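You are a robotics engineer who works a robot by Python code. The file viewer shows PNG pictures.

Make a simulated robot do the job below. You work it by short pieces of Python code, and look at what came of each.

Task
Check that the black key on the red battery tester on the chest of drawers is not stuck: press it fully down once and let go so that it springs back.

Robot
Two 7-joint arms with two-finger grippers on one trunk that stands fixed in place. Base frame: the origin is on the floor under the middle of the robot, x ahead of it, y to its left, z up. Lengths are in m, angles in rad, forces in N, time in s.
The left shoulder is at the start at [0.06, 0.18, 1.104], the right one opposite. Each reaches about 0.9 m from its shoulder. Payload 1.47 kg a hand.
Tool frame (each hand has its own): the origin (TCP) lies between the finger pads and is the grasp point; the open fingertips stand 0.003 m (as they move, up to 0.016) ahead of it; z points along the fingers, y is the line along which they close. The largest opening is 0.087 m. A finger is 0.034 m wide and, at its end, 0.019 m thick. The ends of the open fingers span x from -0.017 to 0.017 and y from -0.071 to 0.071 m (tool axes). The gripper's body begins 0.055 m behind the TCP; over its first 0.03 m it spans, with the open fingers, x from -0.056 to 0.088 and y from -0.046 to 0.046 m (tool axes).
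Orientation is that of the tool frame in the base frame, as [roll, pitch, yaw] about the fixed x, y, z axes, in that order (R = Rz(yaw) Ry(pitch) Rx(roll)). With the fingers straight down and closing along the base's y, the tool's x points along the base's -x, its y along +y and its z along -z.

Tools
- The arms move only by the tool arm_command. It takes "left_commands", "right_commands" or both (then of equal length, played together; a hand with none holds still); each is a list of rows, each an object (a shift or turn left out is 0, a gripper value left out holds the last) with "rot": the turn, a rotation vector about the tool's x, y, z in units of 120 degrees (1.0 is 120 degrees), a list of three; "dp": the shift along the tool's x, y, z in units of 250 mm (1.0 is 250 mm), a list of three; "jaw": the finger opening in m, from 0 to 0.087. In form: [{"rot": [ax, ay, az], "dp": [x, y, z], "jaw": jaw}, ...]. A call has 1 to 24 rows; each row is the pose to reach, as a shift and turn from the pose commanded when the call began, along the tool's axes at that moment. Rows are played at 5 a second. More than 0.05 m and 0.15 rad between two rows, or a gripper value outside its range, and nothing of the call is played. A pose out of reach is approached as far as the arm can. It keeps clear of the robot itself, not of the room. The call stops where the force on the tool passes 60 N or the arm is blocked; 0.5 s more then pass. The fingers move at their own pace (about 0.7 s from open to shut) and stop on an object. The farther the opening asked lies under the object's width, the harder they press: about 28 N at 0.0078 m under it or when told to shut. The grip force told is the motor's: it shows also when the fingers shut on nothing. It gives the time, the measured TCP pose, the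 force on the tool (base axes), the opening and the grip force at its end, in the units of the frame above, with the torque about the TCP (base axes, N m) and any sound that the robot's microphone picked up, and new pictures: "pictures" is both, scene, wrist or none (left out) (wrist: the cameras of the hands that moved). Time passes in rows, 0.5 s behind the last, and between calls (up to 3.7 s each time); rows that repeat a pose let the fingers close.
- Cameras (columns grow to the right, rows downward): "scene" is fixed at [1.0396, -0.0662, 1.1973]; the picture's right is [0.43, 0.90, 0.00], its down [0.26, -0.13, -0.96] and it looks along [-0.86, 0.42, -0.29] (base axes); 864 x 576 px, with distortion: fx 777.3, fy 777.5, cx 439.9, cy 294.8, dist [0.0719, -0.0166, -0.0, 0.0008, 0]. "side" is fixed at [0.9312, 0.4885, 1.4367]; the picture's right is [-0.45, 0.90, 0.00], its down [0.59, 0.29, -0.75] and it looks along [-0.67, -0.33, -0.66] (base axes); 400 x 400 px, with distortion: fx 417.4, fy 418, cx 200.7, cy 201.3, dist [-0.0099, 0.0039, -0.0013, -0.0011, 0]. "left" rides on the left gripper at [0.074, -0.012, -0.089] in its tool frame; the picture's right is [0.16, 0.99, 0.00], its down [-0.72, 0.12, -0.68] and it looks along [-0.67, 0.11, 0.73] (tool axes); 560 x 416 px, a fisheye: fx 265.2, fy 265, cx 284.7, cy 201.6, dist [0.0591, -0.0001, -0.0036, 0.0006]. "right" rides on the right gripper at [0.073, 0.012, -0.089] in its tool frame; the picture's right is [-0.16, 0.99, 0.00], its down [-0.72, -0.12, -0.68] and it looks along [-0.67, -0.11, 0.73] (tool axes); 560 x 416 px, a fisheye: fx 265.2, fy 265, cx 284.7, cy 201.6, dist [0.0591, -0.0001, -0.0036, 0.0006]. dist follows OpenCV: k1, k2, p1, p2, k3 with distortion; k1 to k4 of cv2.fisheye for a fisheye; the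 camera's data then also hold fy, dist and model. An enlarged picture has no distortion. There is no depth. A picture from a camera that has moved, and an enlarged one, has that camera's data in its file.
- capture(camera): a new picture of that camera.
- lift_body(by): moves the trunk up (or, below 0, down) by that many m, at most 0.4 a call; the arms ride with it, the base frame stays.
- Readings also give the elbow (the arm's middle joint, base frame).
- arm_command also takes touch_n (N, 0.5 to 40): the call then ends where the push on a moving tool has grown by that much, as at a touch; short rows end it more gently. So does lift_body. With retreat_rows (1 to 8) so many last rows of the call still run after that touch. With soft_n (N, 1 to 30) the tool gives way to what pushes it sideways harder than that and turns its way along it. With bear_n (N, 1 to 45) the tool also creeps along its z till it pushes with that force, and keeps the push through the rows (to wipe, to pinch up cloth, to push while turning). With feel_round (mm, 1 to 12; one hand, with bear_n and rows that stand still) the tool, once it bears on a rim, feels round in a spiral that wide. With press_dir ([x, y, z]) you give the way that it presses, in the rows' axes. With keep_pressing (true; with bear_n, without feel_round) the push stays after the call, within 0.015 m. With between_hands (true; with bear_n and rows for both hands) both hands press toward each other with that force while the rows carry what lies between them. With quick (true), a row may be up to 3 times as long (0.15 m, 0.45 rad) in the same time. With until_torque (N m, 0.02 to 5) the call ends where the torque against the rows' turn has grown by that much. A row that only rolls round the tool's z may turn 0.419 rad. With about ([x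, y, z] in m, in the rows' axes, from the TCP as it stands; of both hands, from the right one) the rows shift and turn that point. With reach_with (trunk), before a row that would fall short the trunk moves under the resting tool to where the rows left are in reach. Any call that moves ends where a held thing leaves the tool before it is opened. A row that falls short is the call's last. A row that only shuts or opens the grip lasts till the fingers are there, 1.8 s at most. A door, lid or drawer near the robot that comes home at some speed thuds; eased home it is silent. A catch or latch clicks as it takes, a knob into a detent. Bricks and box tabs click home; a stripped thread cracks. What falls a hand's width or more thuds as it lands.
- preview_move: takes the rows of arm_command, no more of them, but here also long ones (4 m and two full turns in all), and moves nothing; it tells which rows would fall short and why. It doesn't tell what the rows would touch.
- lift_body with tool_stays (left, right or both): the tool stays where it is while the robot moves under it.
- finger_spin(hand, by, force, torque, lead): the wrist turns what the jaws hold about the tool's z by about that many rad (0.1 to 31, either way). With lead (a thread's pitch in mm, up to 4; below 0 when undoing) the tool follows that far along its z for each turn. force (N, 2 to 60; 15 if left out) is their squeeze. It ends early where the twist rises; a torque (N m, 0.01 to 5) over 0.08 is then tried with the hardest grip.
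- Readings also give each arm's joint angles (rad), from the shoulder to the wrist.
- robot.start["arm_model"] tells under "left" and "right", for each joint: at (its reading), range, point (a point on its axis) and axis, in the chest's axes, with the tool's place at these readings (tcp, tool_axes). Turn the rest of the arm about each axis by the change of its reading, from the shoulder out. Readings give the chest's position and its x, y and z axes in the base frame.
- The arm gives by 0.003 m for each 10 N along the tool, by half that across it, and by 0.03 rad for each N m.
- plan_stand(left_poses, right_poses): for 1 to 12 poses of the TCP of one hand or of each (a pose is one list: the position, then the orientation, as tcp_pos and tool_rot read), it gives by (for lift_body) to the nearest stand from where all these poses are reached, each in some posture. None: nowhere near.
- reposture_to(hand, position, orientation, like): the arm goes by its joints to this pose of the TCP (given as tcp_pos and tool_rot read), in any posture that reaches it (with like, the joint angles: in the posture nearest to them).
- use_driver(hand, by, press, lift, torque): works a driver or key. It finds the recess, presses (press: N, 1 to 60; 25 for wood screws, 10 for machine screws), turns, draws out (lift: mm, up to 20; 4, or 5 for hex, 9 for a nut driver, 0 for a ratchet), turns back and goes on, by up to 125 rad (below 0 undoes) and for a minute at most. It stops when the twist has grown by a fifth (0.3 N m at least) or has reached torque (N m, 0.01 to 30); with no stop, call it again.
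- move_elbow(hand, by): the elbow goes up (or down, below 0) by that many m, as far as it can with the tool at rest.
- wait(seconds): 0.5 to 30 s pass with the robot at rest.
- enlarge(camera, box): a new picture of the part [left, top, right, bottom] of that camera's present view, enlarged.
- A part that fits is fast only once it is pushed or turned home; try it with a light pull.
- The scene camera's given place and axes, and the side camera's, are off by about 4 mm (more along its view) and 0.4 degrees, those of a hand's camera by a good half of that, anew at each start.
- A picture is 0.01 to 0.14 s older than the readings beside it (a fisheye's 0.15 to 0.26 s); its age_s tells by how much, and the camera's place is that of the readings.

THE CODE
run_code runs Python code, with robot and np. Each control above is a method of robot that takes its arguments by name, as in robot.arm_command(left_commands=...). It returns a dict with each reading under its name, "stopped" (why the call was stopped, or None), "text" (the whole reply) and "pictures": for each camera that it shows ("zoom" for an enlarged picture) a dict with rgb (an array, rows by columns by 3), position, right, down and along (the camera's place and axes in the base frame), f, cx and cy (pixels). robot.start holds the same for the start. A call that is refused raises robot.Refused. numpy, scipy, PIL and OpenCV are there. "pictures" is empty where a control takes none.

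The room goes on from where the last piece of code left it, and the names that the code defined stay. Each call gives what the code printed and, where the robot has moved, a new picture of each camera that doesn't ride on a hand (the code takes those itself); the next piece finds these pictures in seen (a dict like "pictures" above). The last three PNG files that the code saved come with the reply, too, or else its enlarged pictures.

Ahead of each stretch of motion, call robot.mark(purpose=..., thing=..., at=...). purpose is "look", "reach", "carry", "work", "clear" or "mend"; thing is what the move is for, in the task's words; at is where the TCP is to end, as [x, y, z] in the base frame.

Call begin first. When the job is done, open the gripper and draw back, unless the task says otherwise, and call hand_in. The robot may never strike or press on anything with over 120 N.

Request:
begin()

```text
The code runs in /workdir/runs/start0.
time_s: 0.0
left_tcp_pos: [0.3798, 0.453, 1.1318]
left_tool_rot: [-3.141, -0.001, 3.141]
left_contact_force: [-1.4, -0.1, -0.2]
left_ft_torque: [0.0, 0.04, 0.01]
left_opening: 0.0868
left_grip_force: 0.1
left_joint angles: [0.401, -0.005, -0.113, 1.876, -0.339, 1.117, -0.389]
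left_elbow: [0.0898, 0.3192, 1.4401]
right_tcp_pos: [0.5458, 0.0355, 1.0938]
right_tool_rot: [-3.141, 0.001, 3.141]
right_contact_force: [-0.5, -0.2, -0.9]
right_ft_torque: [-0.01, -0.01, 0.0]
right_opening: 0.087
right_grip_force: 0.0
right_joint angles: [-0.536, 0.674, -0.054, 1.511, -0.302, 1.143, 0.642]
right_elbow: [0.2811, -0.147, 1.3948]
trunk travel left (down, up): [-0.103, 0.127]
chest position: [0.0295, -0.0005, 1.1029]
chest axes: [[1.0, -0.0002, 0.0], [0.0002, 1.0, 0.0], [0.0, 0.0, 1.0]]
at 0 s; pictures: scene, side
```

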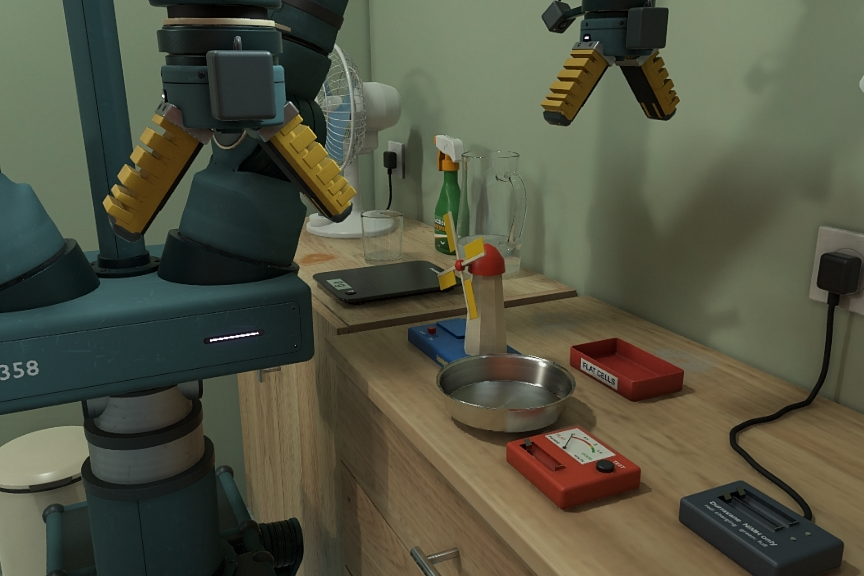

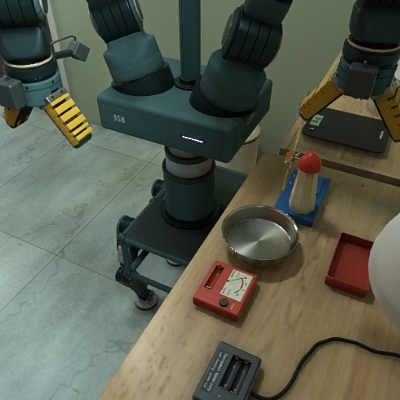

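```python
from PIL import Image
import cv2
print(robot.start.keys())
print({k:(v if k!='rgb' else v.shape) for k,v in robot.start['pictures']['scene'].items()})
z1=robot.enlarge(camera='scene',box=[490,400,660,530])['pictures']['zoom']
z2=robot.enlarge(camera='side',box=[180,248,270,338])['pictures']['zoom']
L=robot.capture(camera='left')['pictures']['left']
for n,p in [('z1',z1),('z2',z2),('L',L)]:
    print(n,{k:(v if k!='rgb' else v.shape) for k,v in p.items()})
    Image.fromarray(p['rgb']).save(n+'.png')
print(robot.start['arm_model'])
```

```text
dict_keys(['stopped', 'text', 'time_s', 'left_tcp_pos', 'left_tool_rot', 'left_contact_force', 'left_ft_torque', 'left_opening', 'left_grip_force', 'left_joint angles', 'left_elbow', 'right_tcp_pos', 'right_tool_rot', 'right_contact_force', 'right_ft_torque', 'right_opening', 'right_grip_force', 'right_joint angles', 'right_elbow', 'trunk travel left (down, up)', 'chest position', 'chest axes', 'pictures', 'arm_model'])
{'position': array([ 1.0396, -0.0662,  1.1973]), 'right': array([0.4348, 0.9005, 0.    ]), 'down': array([ 0.2646, -0.1278, -0.9558]), 'along': array([-0.8608,  0.4156, -0.2939]), 'f': 777.3, 'cx': 439.9, 'cy': 294.8, 'fy': 777.5, 'dist': array([ 0.0719, -0.0166, -0.    ,  0.0008,  0.    ]), 'model': 'radial', 'age_s': 0.047, 'rgb': (576, 864, 3)}
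z1 {'position': array([ 1.0396, -0.0662,  1.1973]), 'right': array([0.4348, 0.9005, 0.    ]), 'down': array([ 0.2646, -0.1278, -0.9558]), 'along': array([-0.8608,  0.4156, -0.2939]), 'f': 3465.0, 'cx': -165.8, 'cy': -465.4, 'age_s': 0.047, 'rgb': (576, 864, 3)}
z2 {'position': array([0.9312, 0.4885, 1.4367]), 'right': array([-0.4459,  0.8951,  0.    ]), 'down': array([ 0.5921,  0.295 , -0.7499]), 'along': array([-0.6712, -0.3344, -0.6615]), 'f': 1848.8, 'cx': 91.8, 'cy': -206.8, 'age_s': 0.025, 'rgb': (400, 400, 3)}
L {'position': array([0.3071, 0.442 , 1.2193]), 'right': array([-1.553e-01,  9.879e-01, -3.000e-04]), 'down': array([0.725 , 0.1143, 0.6792]), 'along': array([ 0.671 ,  0.1052, -0.734 ]), 'f': 265.2, 'cx': 284.7, 'cy': 201.6, 'fy': 265.0, 'dist': array([ 0.0591, -0.0001, -0.0036,  0.0006]), 'model': 'fisheye', 'age_s': 0.2, 'rgb': (416, 560, 3)}
{'left': {'at': [0.4009, -0.00489, -0.11397, 1.87571, -0.33929, 1.11649, -0.38868], 'range': [[-2.25147, 2.25147], [-1.46608, 2.05949], [-2.56563, 2.56563], [0.03491, 2.56563], [-2.86234, 2.86234], [-2.00713, 2.00713], [-3.00197, 3.00197]], 'point': [[0.03, 0.1229, -0.1556], [0.03, 0.1797, 0.0], [0.0295, 0.2169, 0.1027], [0.061, 0.3213, 0.336], [0.1601, 0.3753, 0.3206], [0.3501, 0.4531, 0.2203], [0.3501, 0.4531, 0.1503]], 'axis': [[0.0, 0.3429, 0.9394], [-0.3902, 0.8649, -0.3157], [0.0044, -0.3411, -0.94], [-0.4924, 0.8174, -0.299], [-0.8316, -0.3404, 0.439], [-0.3788, 0.9255, 0.0001], [0.0001, 0.0, 1.0]], 'slides': [False, False, False, False, False, False, False], 'tcp': [0.3501, 0.4531, 0.0279], 'tool_axes': [[-1.0, 0.0002, 0.0001], [0.0002, 1.0, 0.0], [-0.0001, 0.0, -1.0]]}, 'right': {'at': [-0.53651, 0.67387, -0.05445, 1.51111, -0.30124, 1.14337, 0.64298], 'range': [[-2.25147, 2.25147], [-1.46608, 2.05949], [-2.56563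, 2.56563], [0.03491, 2.56563], [-2.86234, 2.86234], [-2.00713, 2.00713], [-3.00197, 3.00197]], 'point': [[0.03, -0.1229, -0.1556], [0.03, -0.1797, 0.0], [0.0886, -0.1762, 0.0921], [0.2514, -0.1477, 0.2896], [0.3484, -0.0891, 0.2778], [0.515, 0.0354, 0.1833], [0.5151, 0.0355, 0.1133]], 'axis': [[0.0, 0.3429, -0.9394], [-0.5112, 0.8074, 0.2947], [0.5363, 0.0317, 0.8434], [-0.4738, 0.8383, 0.2698], [0.7292, 0.5453, -0.4135], [-0.599, 0.8008, -0.0004], [0.0012, 0.0004, -1.0]], 'slides': [False, False, False, False, False, False, False], 'tcp': [0.5152, 0.0355, -0.0091], 'tool_axes': [[-1.0, 0.0007, -0.0012], [0.0007, 1.0, 0.0004], [0.0012, 0.0004, -1.0]]}}
at 0 s; pictures: z1.png, z2.png, L.png
```

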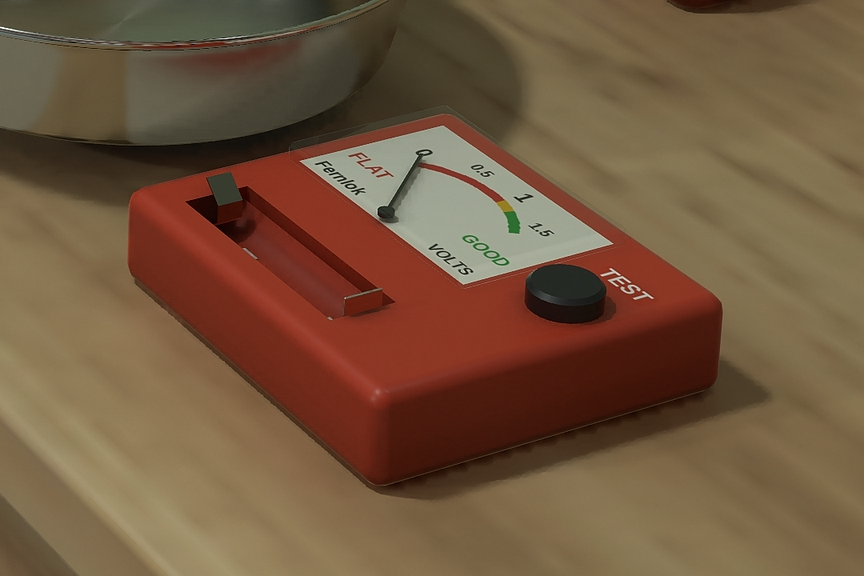

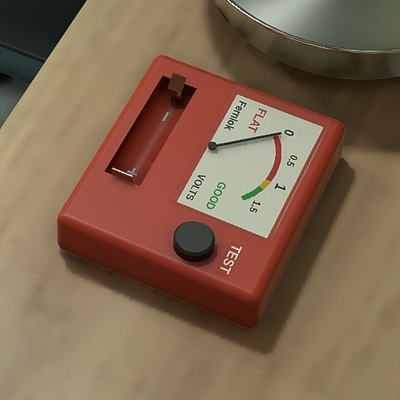

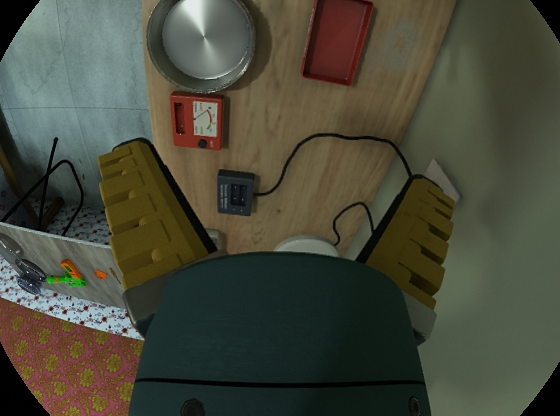

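```python
z3=robot.enlarge(camera='left',box=[160,85,240,160])['pictures']['zoom']
print({k:(v if k!='rgb' else v.shape) for k,v in z3.items()})
Image.fromarray(z3['rgb']).save('z3.png')
Rr=robot.capture(camera='right')['pictures']['right']
Image.fromarray(Rr['rgb']).save('R.png')
def ray(p,u,v):
    d=p['right']*(u-p['cx'])/p['f']+p['down']*(v-p['cy'])/p.get('fy',p['f'])+p['along']
    return np.array(p['position']),d/np.linalg.norm(d)
def tri(rs):
    A=np.zeros((3,3));b=np.zeros(3)
    for o,d in rs:
        M=np.eye(3)-np.outer(d,d);A+=M;b+=M@o
    x=np.linalg.solve(A,b)
    return x,[np.linalg.norm(np.cross(x-o,d)) for o,d in rs]
print(tri([ray(z1,565.5,282),ray(z2,193.5,238)]))
print(tri([ray(z1,386,211),ray(z2,212,146)]))
```

```text
{'position': array([0.3071, 0.442 , 1.2193]), 'right': array([-1.553e-01,  9.879e-01, -3.000e-04]), 'down': array([0.725 , 0.1143, 0.6792]), 'along': array([ 0.671 ,  0.1052, -0.734 ]), 'f': 1551.4, 'cx': 825.1, 'cy': 789.6, 'age_s': 0.2, 'rgb': (560, 560, 3)}
(array([0.54287132, 0.33805978, 0.84737703]), [np.float64(0.0009557697007594032), np.float64(0.0009557697007593605)])
(array([0.49760084, 0.3259609 , 0.84421541]), [np.float64(0.0010634961842578103), np.float64(0.0010634961842578468)])
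at 0 s; pictures: z3.png, R.png
```

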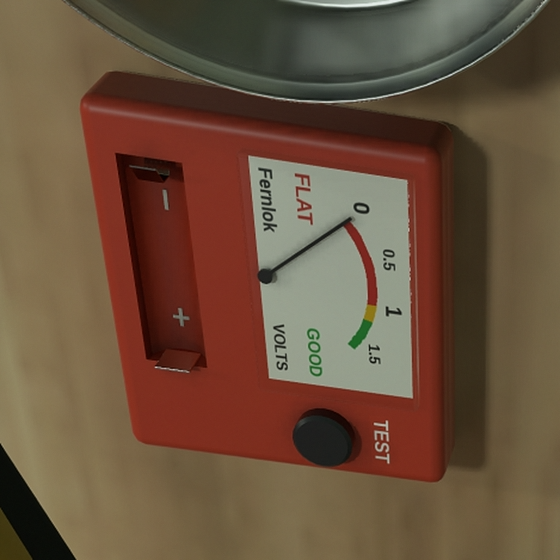

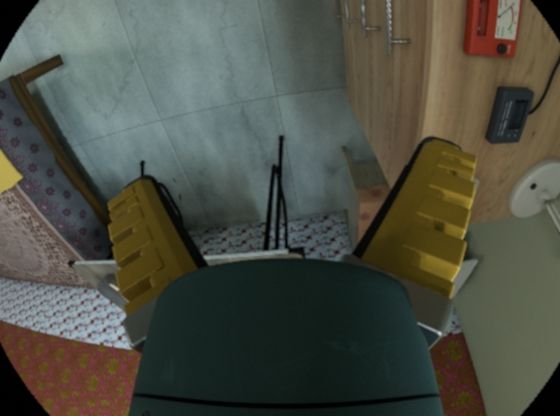

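```python
z4=robot.enlarge(camera='right',box=[455,0,535,70])['pictures']['zoom']
print({k:(v if k!='rgb' else v.shape) for k,v in z4.items()})
Image.fromarray(z4['rgb']).save('z4.png')
print('key',tri([ray(z1,565.5,282),ray(z2,193.5,238),ray(z3,322,441)]))
print('pivot',tri([ray(z1,386,211),ray(z2,212,146),ray(z3,265,276)]))
print('c1',tri([ray(z1,463,285),ray(z2,178,200),ray(z3,269,378)]))
print('c2',tri([ray(z1,613,243),ray(z2,267,238),ray(z3,412,398)]))
print('c3',tri([ray(z1,443,125),ray(z2,322,127),ray(z3,407,180)]))
print('c4',tri([ray(z1,300,161),ray(z2,237,94),ray(z3,248,155)]))
z5=robot.enlarge(camera='scene',box=[520,0,720,140])['pictures']['zoom']
Image.fromarray(z5['rgb']).save('z5.png')
z6=robot.enlarge(camera='scene',box=[80,70,380,270])['pictures']['zoom']
Image.fromarray(z6['rgb']).save('z6.png')
```

```text
{'position': array([0.471 , 0.0465, 1.184 ]), 'right': array([0.1595, 0.9872, 0.0011]), 'down': array([ 0.7235, -0.1176,  0.6802]), 'along': array([ 0.6716, -0.1077, -0.733 ]), 'f': 365.0, 'cx': -222.9, 'cy': 782.5, 'age_s': 0.192, 'rgb': (560, 560, 3)}
key (array([0.54212941, 0.33912853, 0.84644628]), [np.float64(0.0013747670910111665), np.float64(0.0013404447965506274), np.float64(0.0015227496364661028)])
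pivot (array([0.49752573, 0.32697078, 0.843864  ]), [np.float64(0.00171396181973452), np.float64(0.001031190399031884), np.float64(0.0017380070339711908)])
c1 (array([0.52701169, 0.3253023 , 0.84229895]), [np.float64(0.00118465660993993), np.float64(0.000638495424857261), np.float64(0.0015893507742745052)])
c2 (array([0.5272615 , 0.36298168, 0.84254879]), [np.float64(0.0012689376325720867), np.float64(0.00101186958062967), np.float64(0.0013181656492273213)])
c3 (array([0.46789543, 0.36264525, 0.8426282 ]), [np.float64(0.0017605465451064456), np.float64(0.0012403140660057189), np.float64(0.0018479607090334514)])
c4 (array([0.46770074, 0.32501956, 0.84227797]), [np.float64(0.0017462146434698647), np.float64(0.0008468184376542283), np.float64(0.0018465425146096906)])
at 0 s; pictures: z4.png, z5.png, z6.png
```

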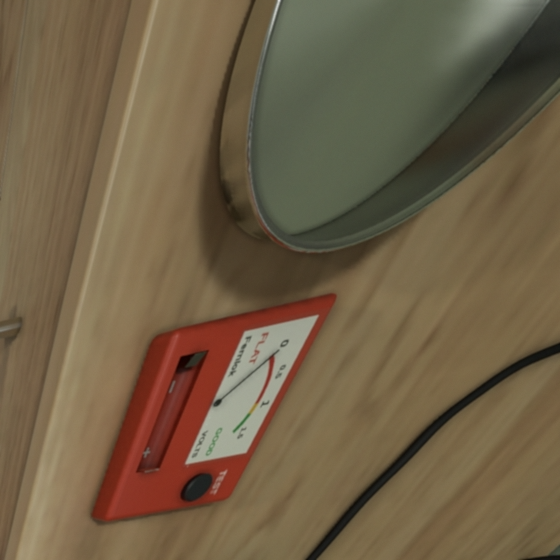

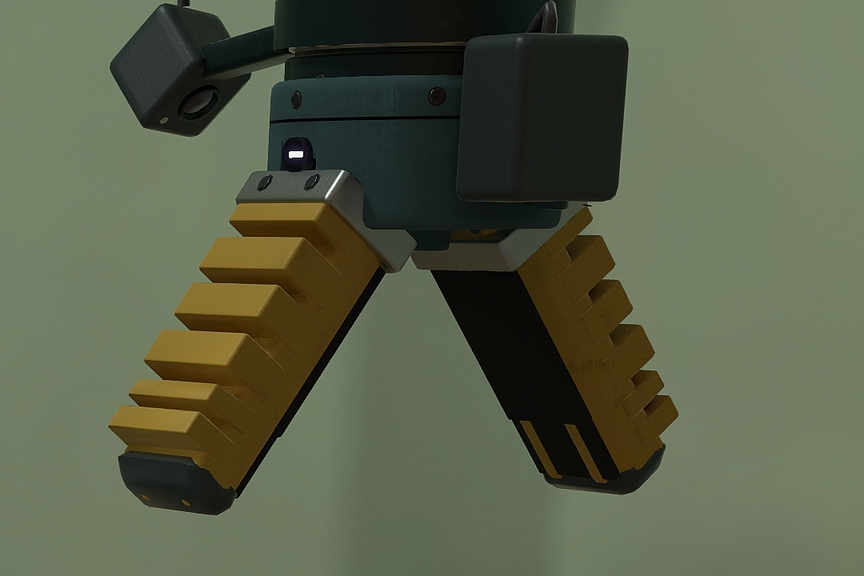

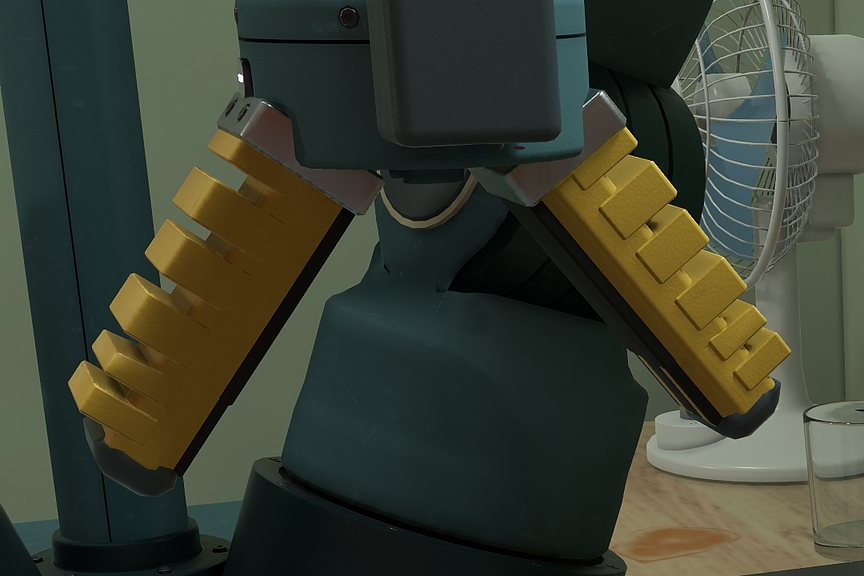

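```python
z7=robot.enlarge(camera='scene',box=[540,415,648,487])['pictures']['zoom']
Image.fromarray(z7['rgb']).resize((1296,864),Image.LANCZOS).save('z7.png')
z8=robot.enlarge(camera='scene',box=[85,180,193,252])['pictures']['zoom']
Image.fromarray(z8['rgb']).save('z8.png')
z9=robot.enlarge(camera='scene',box=[525,70,615,130])['pictures']['zoom']
Image.fromarray(z9['rgb']).save('z9.png')
for z in (z7,z8,z9): print(z['f'],z['cx'],z['cy'])
```

```text
6239.2 -796.2 -957.9
6253.4 2826.6 915.8
7511.0 -815.9 2156.9
at 0 s; pictures: z7.png, z8.png, z9.png
```

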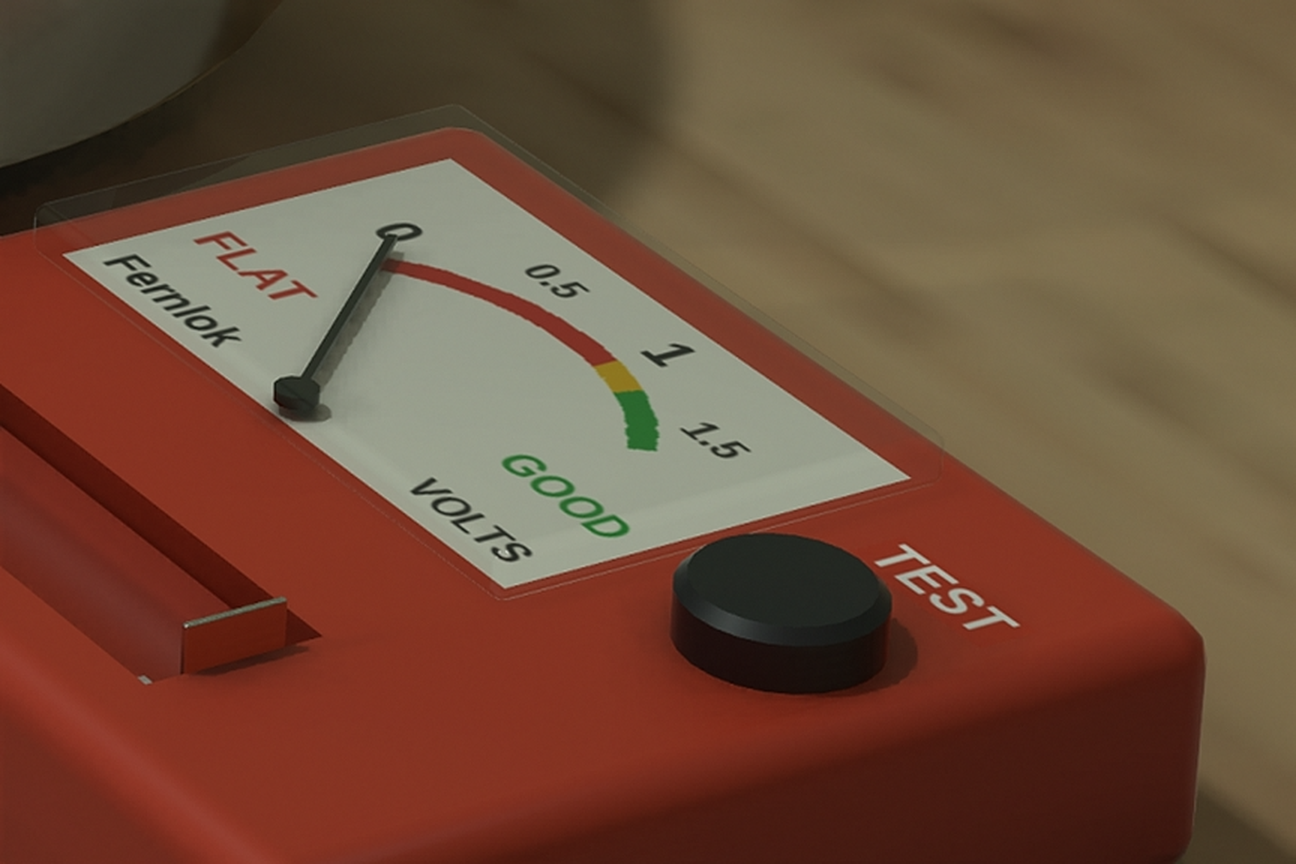

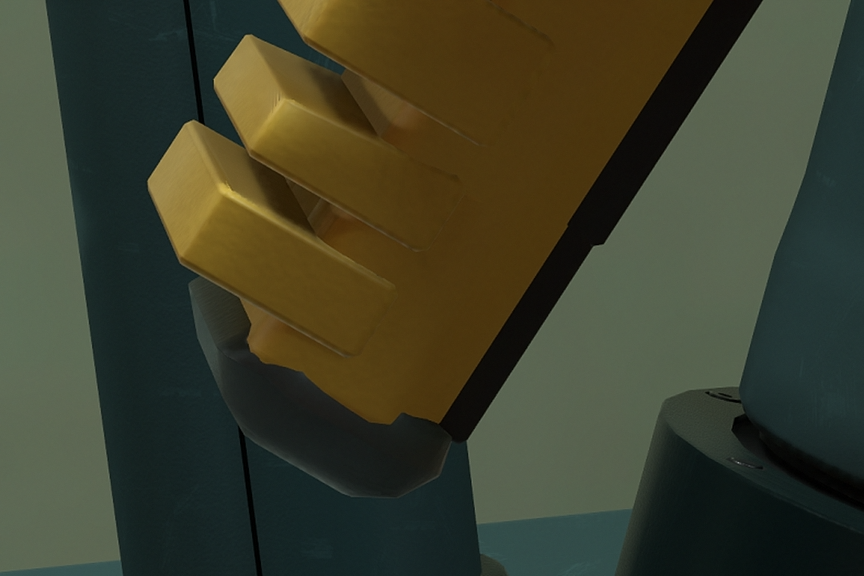

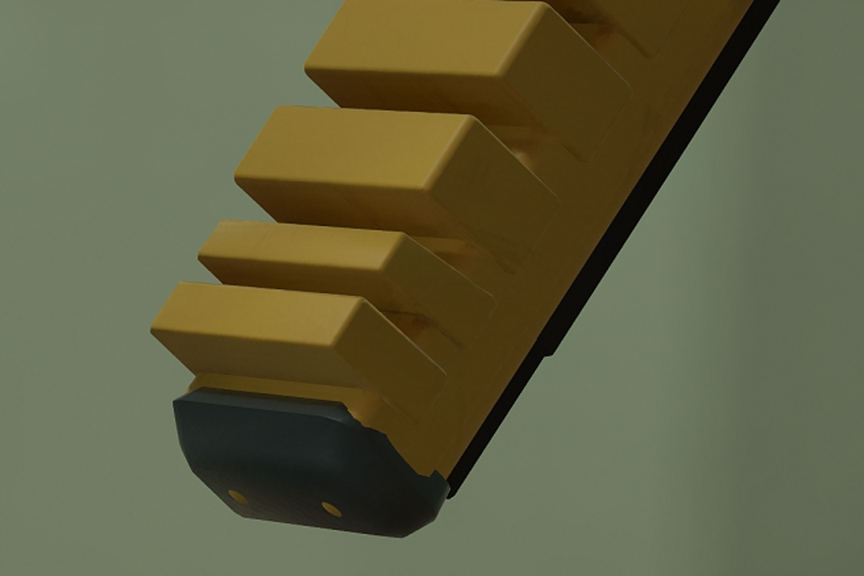

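```python
from scipy.spatial.transform import Rotation as Ro
Rd=Ro.from_euler('xyz',[np.pi,0,np.pi]).as_matrix()
p0=np.array(robot.start['left_tcp_pos']);R0=Ro.from_euler('xyz',robot.start['left_tool_rot']).as_matrix()
hover=np.array([0.549,0.347,0.884])
N=13
rows=[]
for i in range(1,N+1):
    s=0.5-0.5*np.cos(np.pi*i/N)
    rows.append({'dp':(R0.T@(hover-p0)*s/0.25).tolist(),'rot':[0,0,0],'jaw':0.0})
pv=robot.preview_move(left_commands=rows)
print(pv['text'])
```

```text
every row is in reach
at 0 s; pictures: scene, side
```

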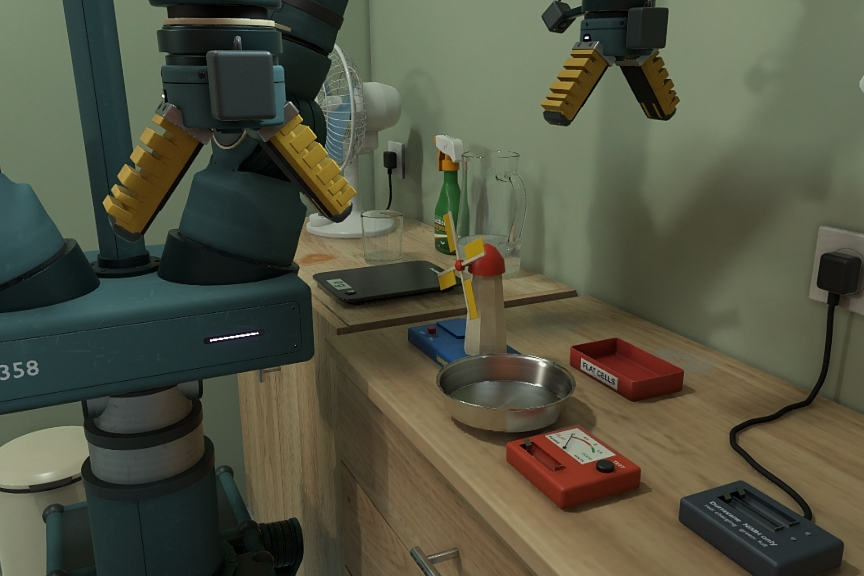

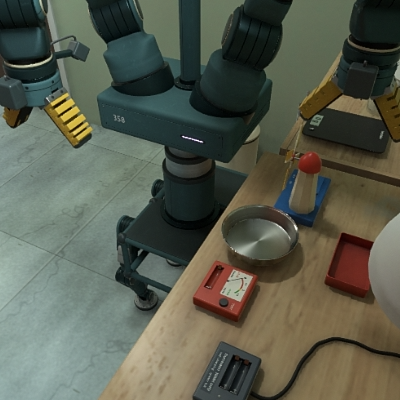

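```python
robot.mark(purpose='reach',thing='black key on the red battery tester',at=hover.tolist())
r=robot.arm_command(left_commands=rows,pictures='wrist')
print(r['text'])
L2=r['pictures']['left']
Image.fromarray(L2['rgb']).resize((1120,832),Image.LANCZOS).save('L2.png')
a1=robot.enlarge(camera='scene',box=[530,385,695,495])['pictures']['zoom']
a2=robot.enlarge(camera='side',box=[180,240,270,330])['pictures']['zoom']
Image.fromarray(a1['rgb']).save('a1.png')
Image.fromarray(a2['rgb']).resize((800,800),Image.LANCZOS).save('a2.png')
```

```text
time_s: 3.0
left_tcp_pos: [0.5503, 0.3467, 0.884]
left_tool_rot: [-3.141, -0.003, -3.141]
left_contact_force: [-0.6, -0.2, -0.1]
left_ft_torque: [0.01, -0.01, -0.02]
left_opening: 0.0001
left_grip_force: 19.0
left_joint angles: [0.253, 0.703, -0.105, 1.698, -0.429, 0.677, 0.0]
left_elbow: [0.3127, 0.3332, 1.3186]
right_tcp_pos: [0.5458, 0.0355, 1.0939]
right_tool_rot: [-3.141, 0.001, 3.141]
right_contact_force: [-0.1, 0.5, 0.3]
right_ft_torque: [0.01, -0.01, -0.03]
right_opening: 0.087
right_grip_force: 0.0
right_joint angles: [-0.536, 0.674, -0.054, 1.511, -0.302, 1.143, 0.642]
right_elbow: [0.2811, -0.147, 1.3948]
left joints allow a turn about the tool's z of: [3.491, -4.014]
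trunk travel left (down, up): [-0.103, 0.127]
chest position: [0.0295, -0.0005, 1.1029]
chest axes: [[1.0, 0.0, 0.0], [0.0, 1.0, 0.0], [0.0, 0.0, 1.0]]
at 3 s; pictures: scene, side, L2.png, a1.png, a2.png
```

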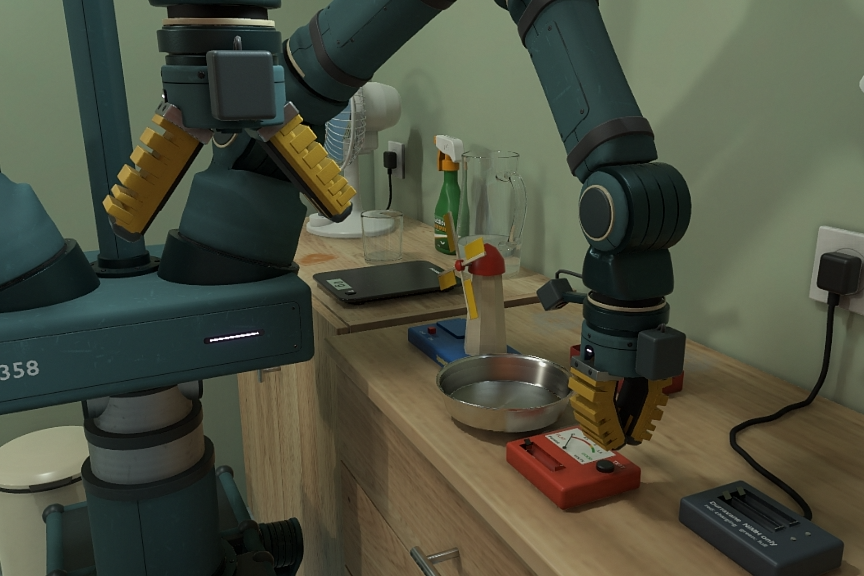

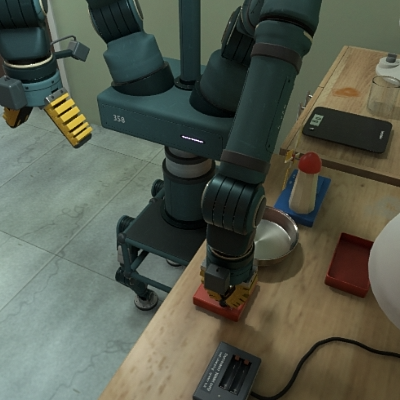

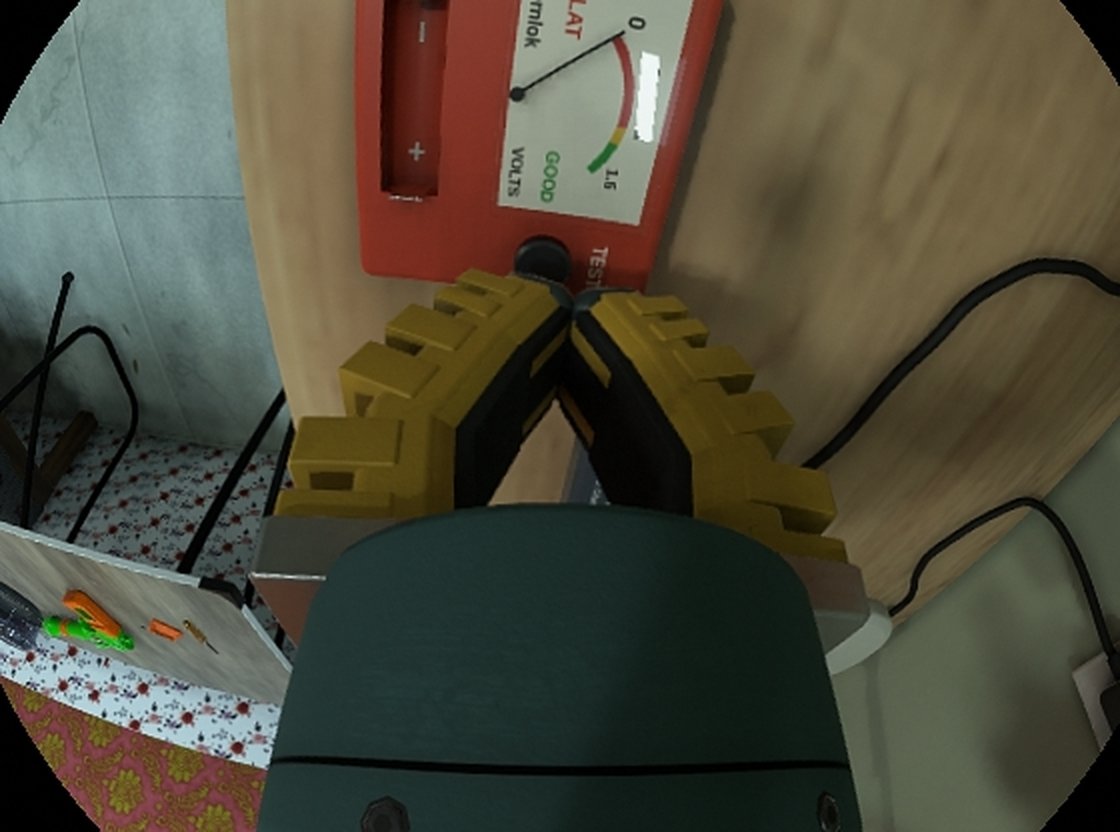

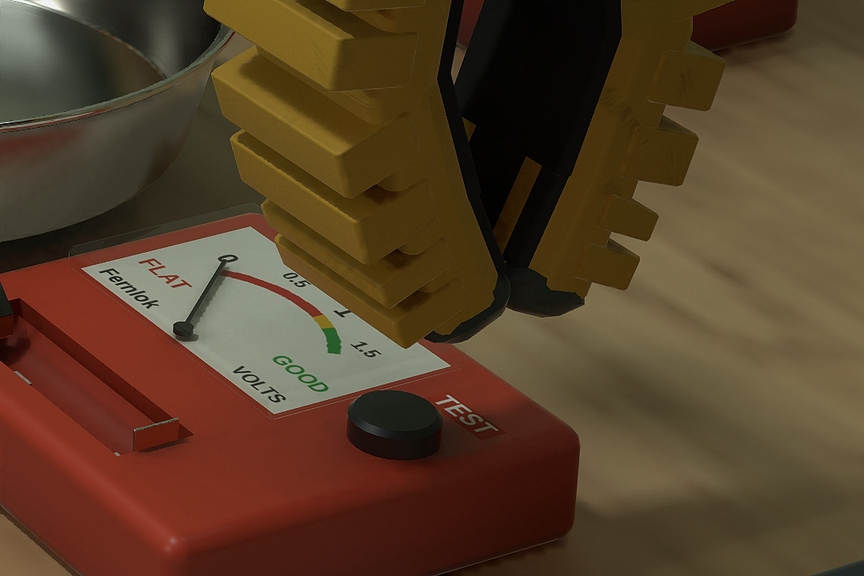

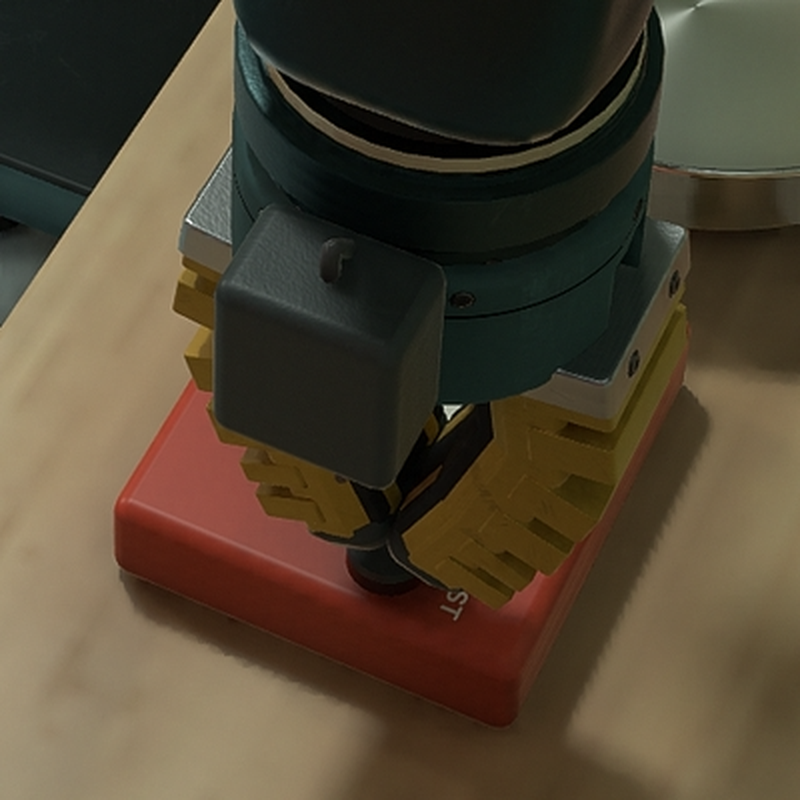

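```python
def proj(p,X):
    d=np.array(X)-p['position'];z=d@p['along']
    return (p['cx']+p['f']*(d@p['right'])/z, p['cy']+p.get('fy',p['f'])*(d@p['down'])/z)
def fray(p,u,v):
    K=np.array([[p['f'],0,p['cx']],[0,p['fy'],p['cy']],[0,0,1]])
    x,y=cv2.fisheye.undistortPoints(np.array([[[u,v]]],float),K,np.array(p['dist']))[0,0]
    d=p['right']*x+p['down']*y+p['along'];return np.array(p['position']),d/np.linalg.norm(d)
def onplane(r_,ax,val):
    o,d=r_;return o+d*(val-o[ax])/d[ax]
f2=lambda u,v:fray(L2,u/2-0.25,v/2-0.25)
print('key',tri([ray(z1,565.5,282),ray(z2,193.5,238),ray(z3,322,441),f2(543,266)]))
print('pivot',tri([ray(z1,386,211),ray(z2,212,146),ray(z3,265,276),f2(517,94)]))
print('c1',tri([ray(z1,463,285),ray(z2,178,200),ray(z3,269,378),f2(498,205)]),onplane(f2(498,205),2,0.8423))
print('c2',tri([ray(z1,613,243),ray(z2,267,238),ray(z3,412,398),f2(639,225)]),onplane(f2(639,225),2,0.8423))
print('pad corner',tri([ray(a1,505,270),ray(a2,390/2,522/2)]))
for uv in [(505,270),(507,305),(465,341),(440,341),(408,347),(545,316),(583,305),(627,289)]:
    print(uv,onplane(ray(a1,*uv),0,0.5503+0.015).round(4),onplane(ray(a1,*uv),0,0.5503+0.011).round(4))
b1=robot.enlarge(camera='scene',box=[575,420,665,480])['pictures']['zoom']
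im=np.clip((b1['rgb']/255.)**0.6*255,0,255).astype(np.uint8).copy()
t=np.array(r['left_tcp_pos'])
for dz,c in [(0,(0,255,0)),(-0.01,(0,255,255))]:
    pts=[proj(b1,t+[sx*0.017,sy*0.019,dz]) for sx,sy in [(-1,-1),(1,-1),(1,0),(-1,0),(1,0),(1,1),(-1,1)]]
    cv2.polylines(im,[np.int32(pts)],True,c,1)
Image.fromarray(im).save('b1.png')
b2=robot.enlarge(camera='left',box=[235,90,335,190])['pictures']['zoom']
Image.fromarray(np.clip((b2['rgb']/255.)**0.6*255,0,255).astype(np.uint8)).save('b2.png')
print(proj(b2,[0.5421,0.3391,0.8475]),proj(b2,t+[-0.017,0,0]))
```

```text
key (array([0.54290501, 0.3393006 , 0.84715922]), [np.float64(0.0017678097677075197), np.float64(0.001130851066989858), np.float64(0.0018160755141529107), np.float64(0.0016887809745440223)])
pivot (array([0.4989312 , 0.32715734, 0.84457757]), [np.float64(0.002587850405806752), np.float64(0.0005117070323152842), np.float64(0.002019010322562117), np.float64(0.00271329748752366)])
c1 (array([0.52822333, 0.32550904, 0.84319718]), [np.float64(0.002086772264322907), np.float64(0.0005872308519575457), np.float64(0.001767550944092483), np.float64(0.0024411155461792323)]) [0.53104885 0.32624232 0.8423    ]
c2 (array([0.52831499, 0.36289797, 0.84334914]), [np.float64(0.0017613260786965167), np.float64(0.0004945515576457494), np.float64(0.0018696296186433655), np.float64(0.0019441124067470466)]) [0.53082862 0.36342373 0.8423    ]
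pad corner (array([0.55986452, 0.34490416, 0.88069937]), [np.float64(0.000705705375027732), np.float64(0.000705705375027642)])
(505, 270) [0.5653 0.3395 0.885 ] [0.5613 0.343  0.8824]
(507, 305) [0.5653 0.3405 0.8784] [0.5613 0.344  0.8757]
(465, 341) [0.5653 0.3324 0.8738] [0.5613 0.3357 0.871 ]
(440, 341) [0.5653 0.3272 0.875 ] [0.5613 0.3305 0.8722]
(408, 347) [0.5653 0.3207 0.8754] [0.5613 0.324  0.8727]
(545, 316) [0.5653 0.3487 0.8745] [0.5613 0.3522 0.8718]
(583, 305) [0.5653 0.3566 0.8747] [0.5613 0.3602 0.872 ]
(627, 289) [0.5653 0.3658 0.8756] [0.5613 0.3694 0.8729]
(np.float64(200.50132714539444), np.float64(229.8390960226518)) (np.float64(295.1173176980129), np.float64(366.40800381451345))
at 3 s; pictures: b1.png, b2.png
```

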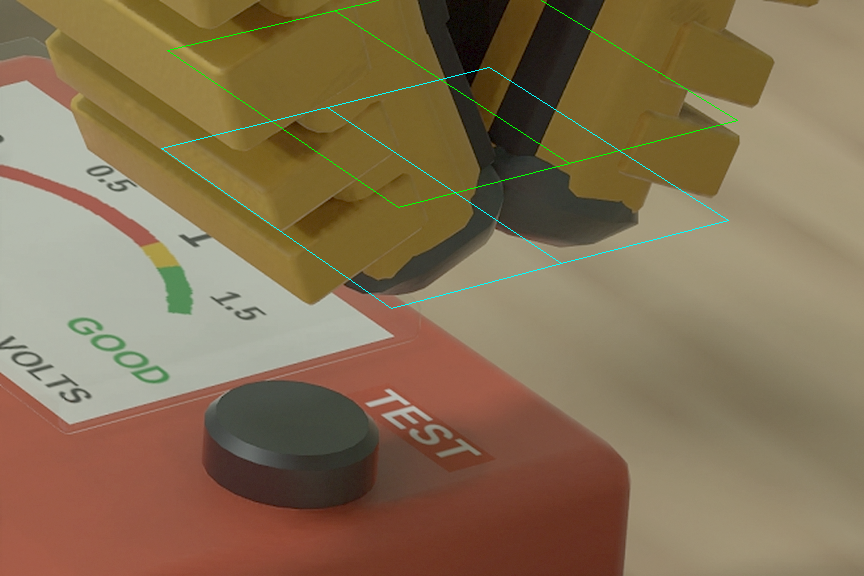

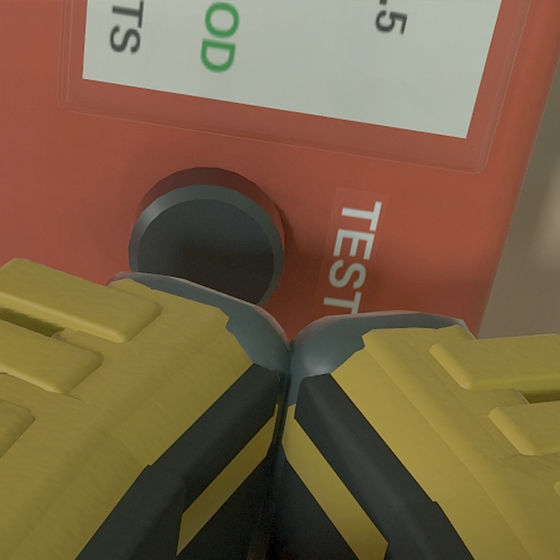

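```python
Rn=Ro.from_euler('xyz',r['left_tool_rot']).as_matrix()
dzs=[4,9,14,18.5,22,24,25.5,27,28.2,29.4,30.5]
rows=[]
for dz in dzs:
    s=min(1,dz/18.5)
    rows.append({'dp':(Rn.T@np.array([0.0025*s,0.004*s,-dz/1000])/0.25).tolist()})
robot.mark(purpose='work',thing='black key on the red battery tester',at=[0.5525,0.3507,0.8535])
r2=robot.arm_command(left_commands=rows,touch_n=12,pictures='wrist')
print(r2['text'],r2['stopped'])
g=lambda p:Image.fromarray(np.clip((p['rgb']/255.)**0.6*255,0,255).astype(np.uint8))
c1=robot.enlarge(camera='scene',box=[565,430,655,490])['pictures']['zoom'];g(c1).save('c1.png')
c2=robot.enlarge(camera='left',box=[235,90,335,190])['pictures']['zoom'];g(c2).save('c2.png')
```

```text
time_s: 5.4
left_tcp_pos: [0.5515, 0.351, 0.8566]
left_tool_rot: [-3.14, 0.001, -3.141]
left_contact_force: [1.7, -0.1, 8.5]
left_ft_torque: [-0.08, 0.13, 0.02]
left_opening: 0.0001
left_grip_force: 21.1
left_joint angles: [0.272, 0.761, -0.11, 1.674, -0.433, 0.634, -0.007]
left_elbow: [0.3271, 0.3362, 1.3002]
right_tcp_pos: [0.5455, 0.0352, 1.094]
right_tool_rot: [-3.141, 0.001, 3.141]
right_contact_force: [-0.5, -0.2, -0.7]
right_ft_torque: [0.01, 0.01, 0.01]
right_opening: 0.087
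right_grip_force: 0.0
right_joint angles: [-0.536, 0.674, -0.054, 1.511, -0.302, 1.143, 0.642]
right_elbow: [0.2811, -0.147, 1.3948]
left joints allow a turn about the tool's z of: [3.491, -4.014]
trunk travel left (down, up): [-0.103, 0.127]
chest position: [0.0291, -0.0008, 1.103]
chest axes: [[1.0, 0.0, 0.0004], [0.0, 1.0, 0.0003], [-0.0004, -0.0003, 1.0]]
heard: click None
at 5 s; pictures: scene, side, c1.png, c2.png
```

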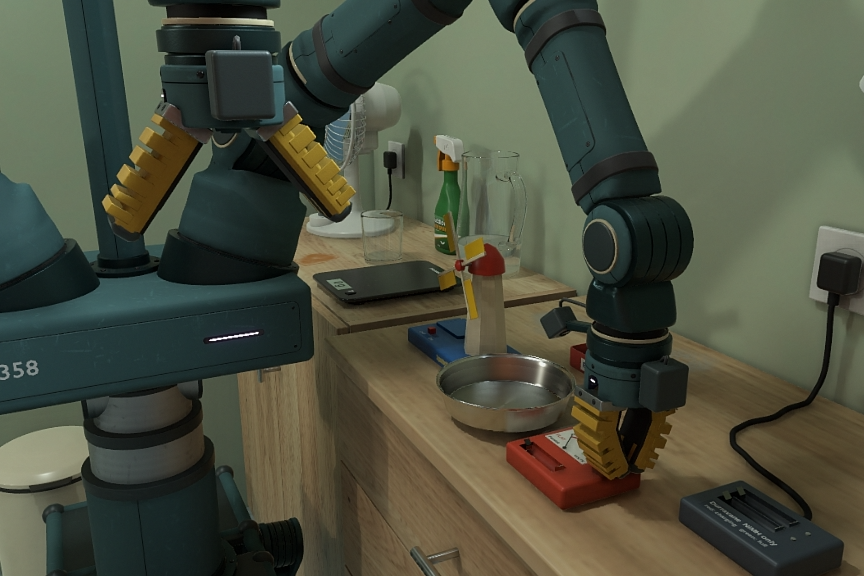

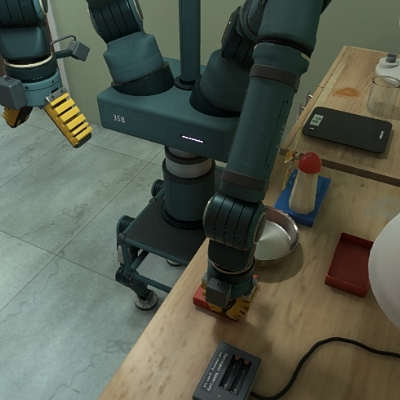

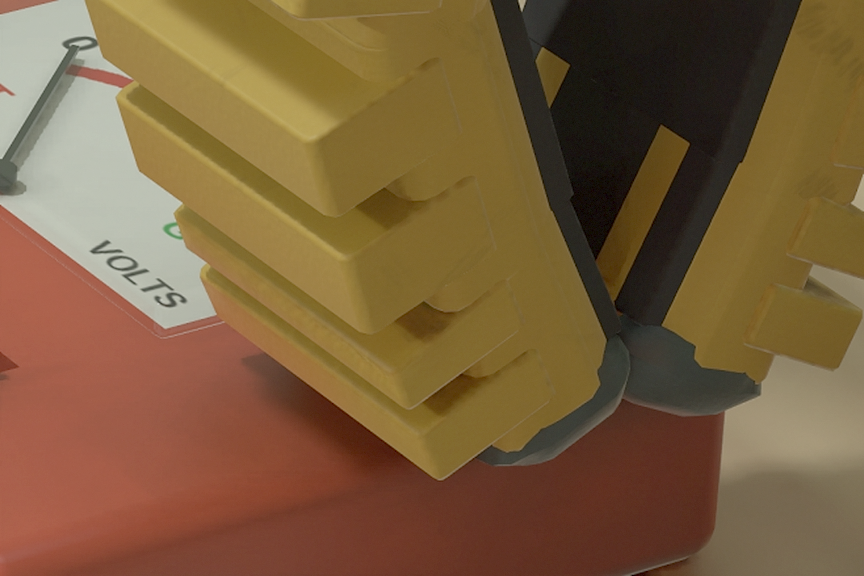

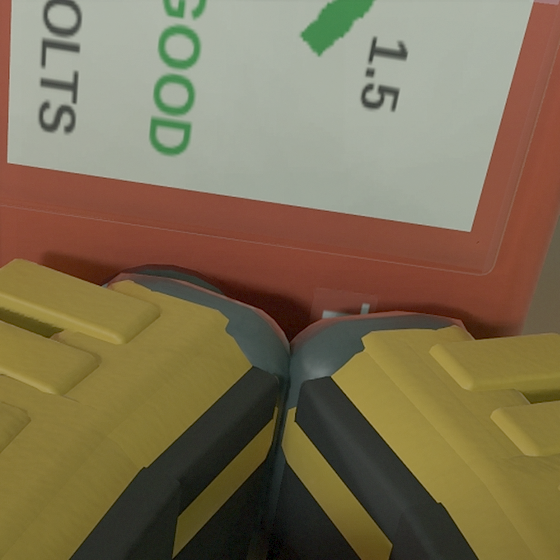

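```python
e=robot.enlarge(camera='left',box=[245,115,295,160]);print(e['text'])
c3=e['pictures']['zoom'];g(c3).resize((1120,1120),Image.LANCZOS).save('c3.png')
c4=robot.enlarge(camera='side',box=[195,275,255,335])['pictures']['zoom'];g(c4).resize((800,800),Image.LANCZOS).save('c4.png')
c5=robot.enlarge(camera='right',box=[485,30,525,65])['pictures']['zoom'];g(c5).resize((1120,1120),Image.LANCZOS).save('c5.png')
print('c1',tri([ray(b2,83,79),ray(c2,8,163)]),'c2',tri([ray(b2,466,138),ray(c2,471,232)]))
```

```text
7.88 times; it has an f, cx and cy of its own
c1 (array([0.53436141, 0.32511965, 0.83348832]), [np.float64(0.0007528110323830458), np.float64(0.0007528110323832059)]) c2 (array([0.53964198, 0.36769688, 0.82128789]), [np.float64(0.0001341879983309877), np.float64(0.00013418799833092451)])
at 5 s; pictures: c3.png, c4.png, c5.png
```

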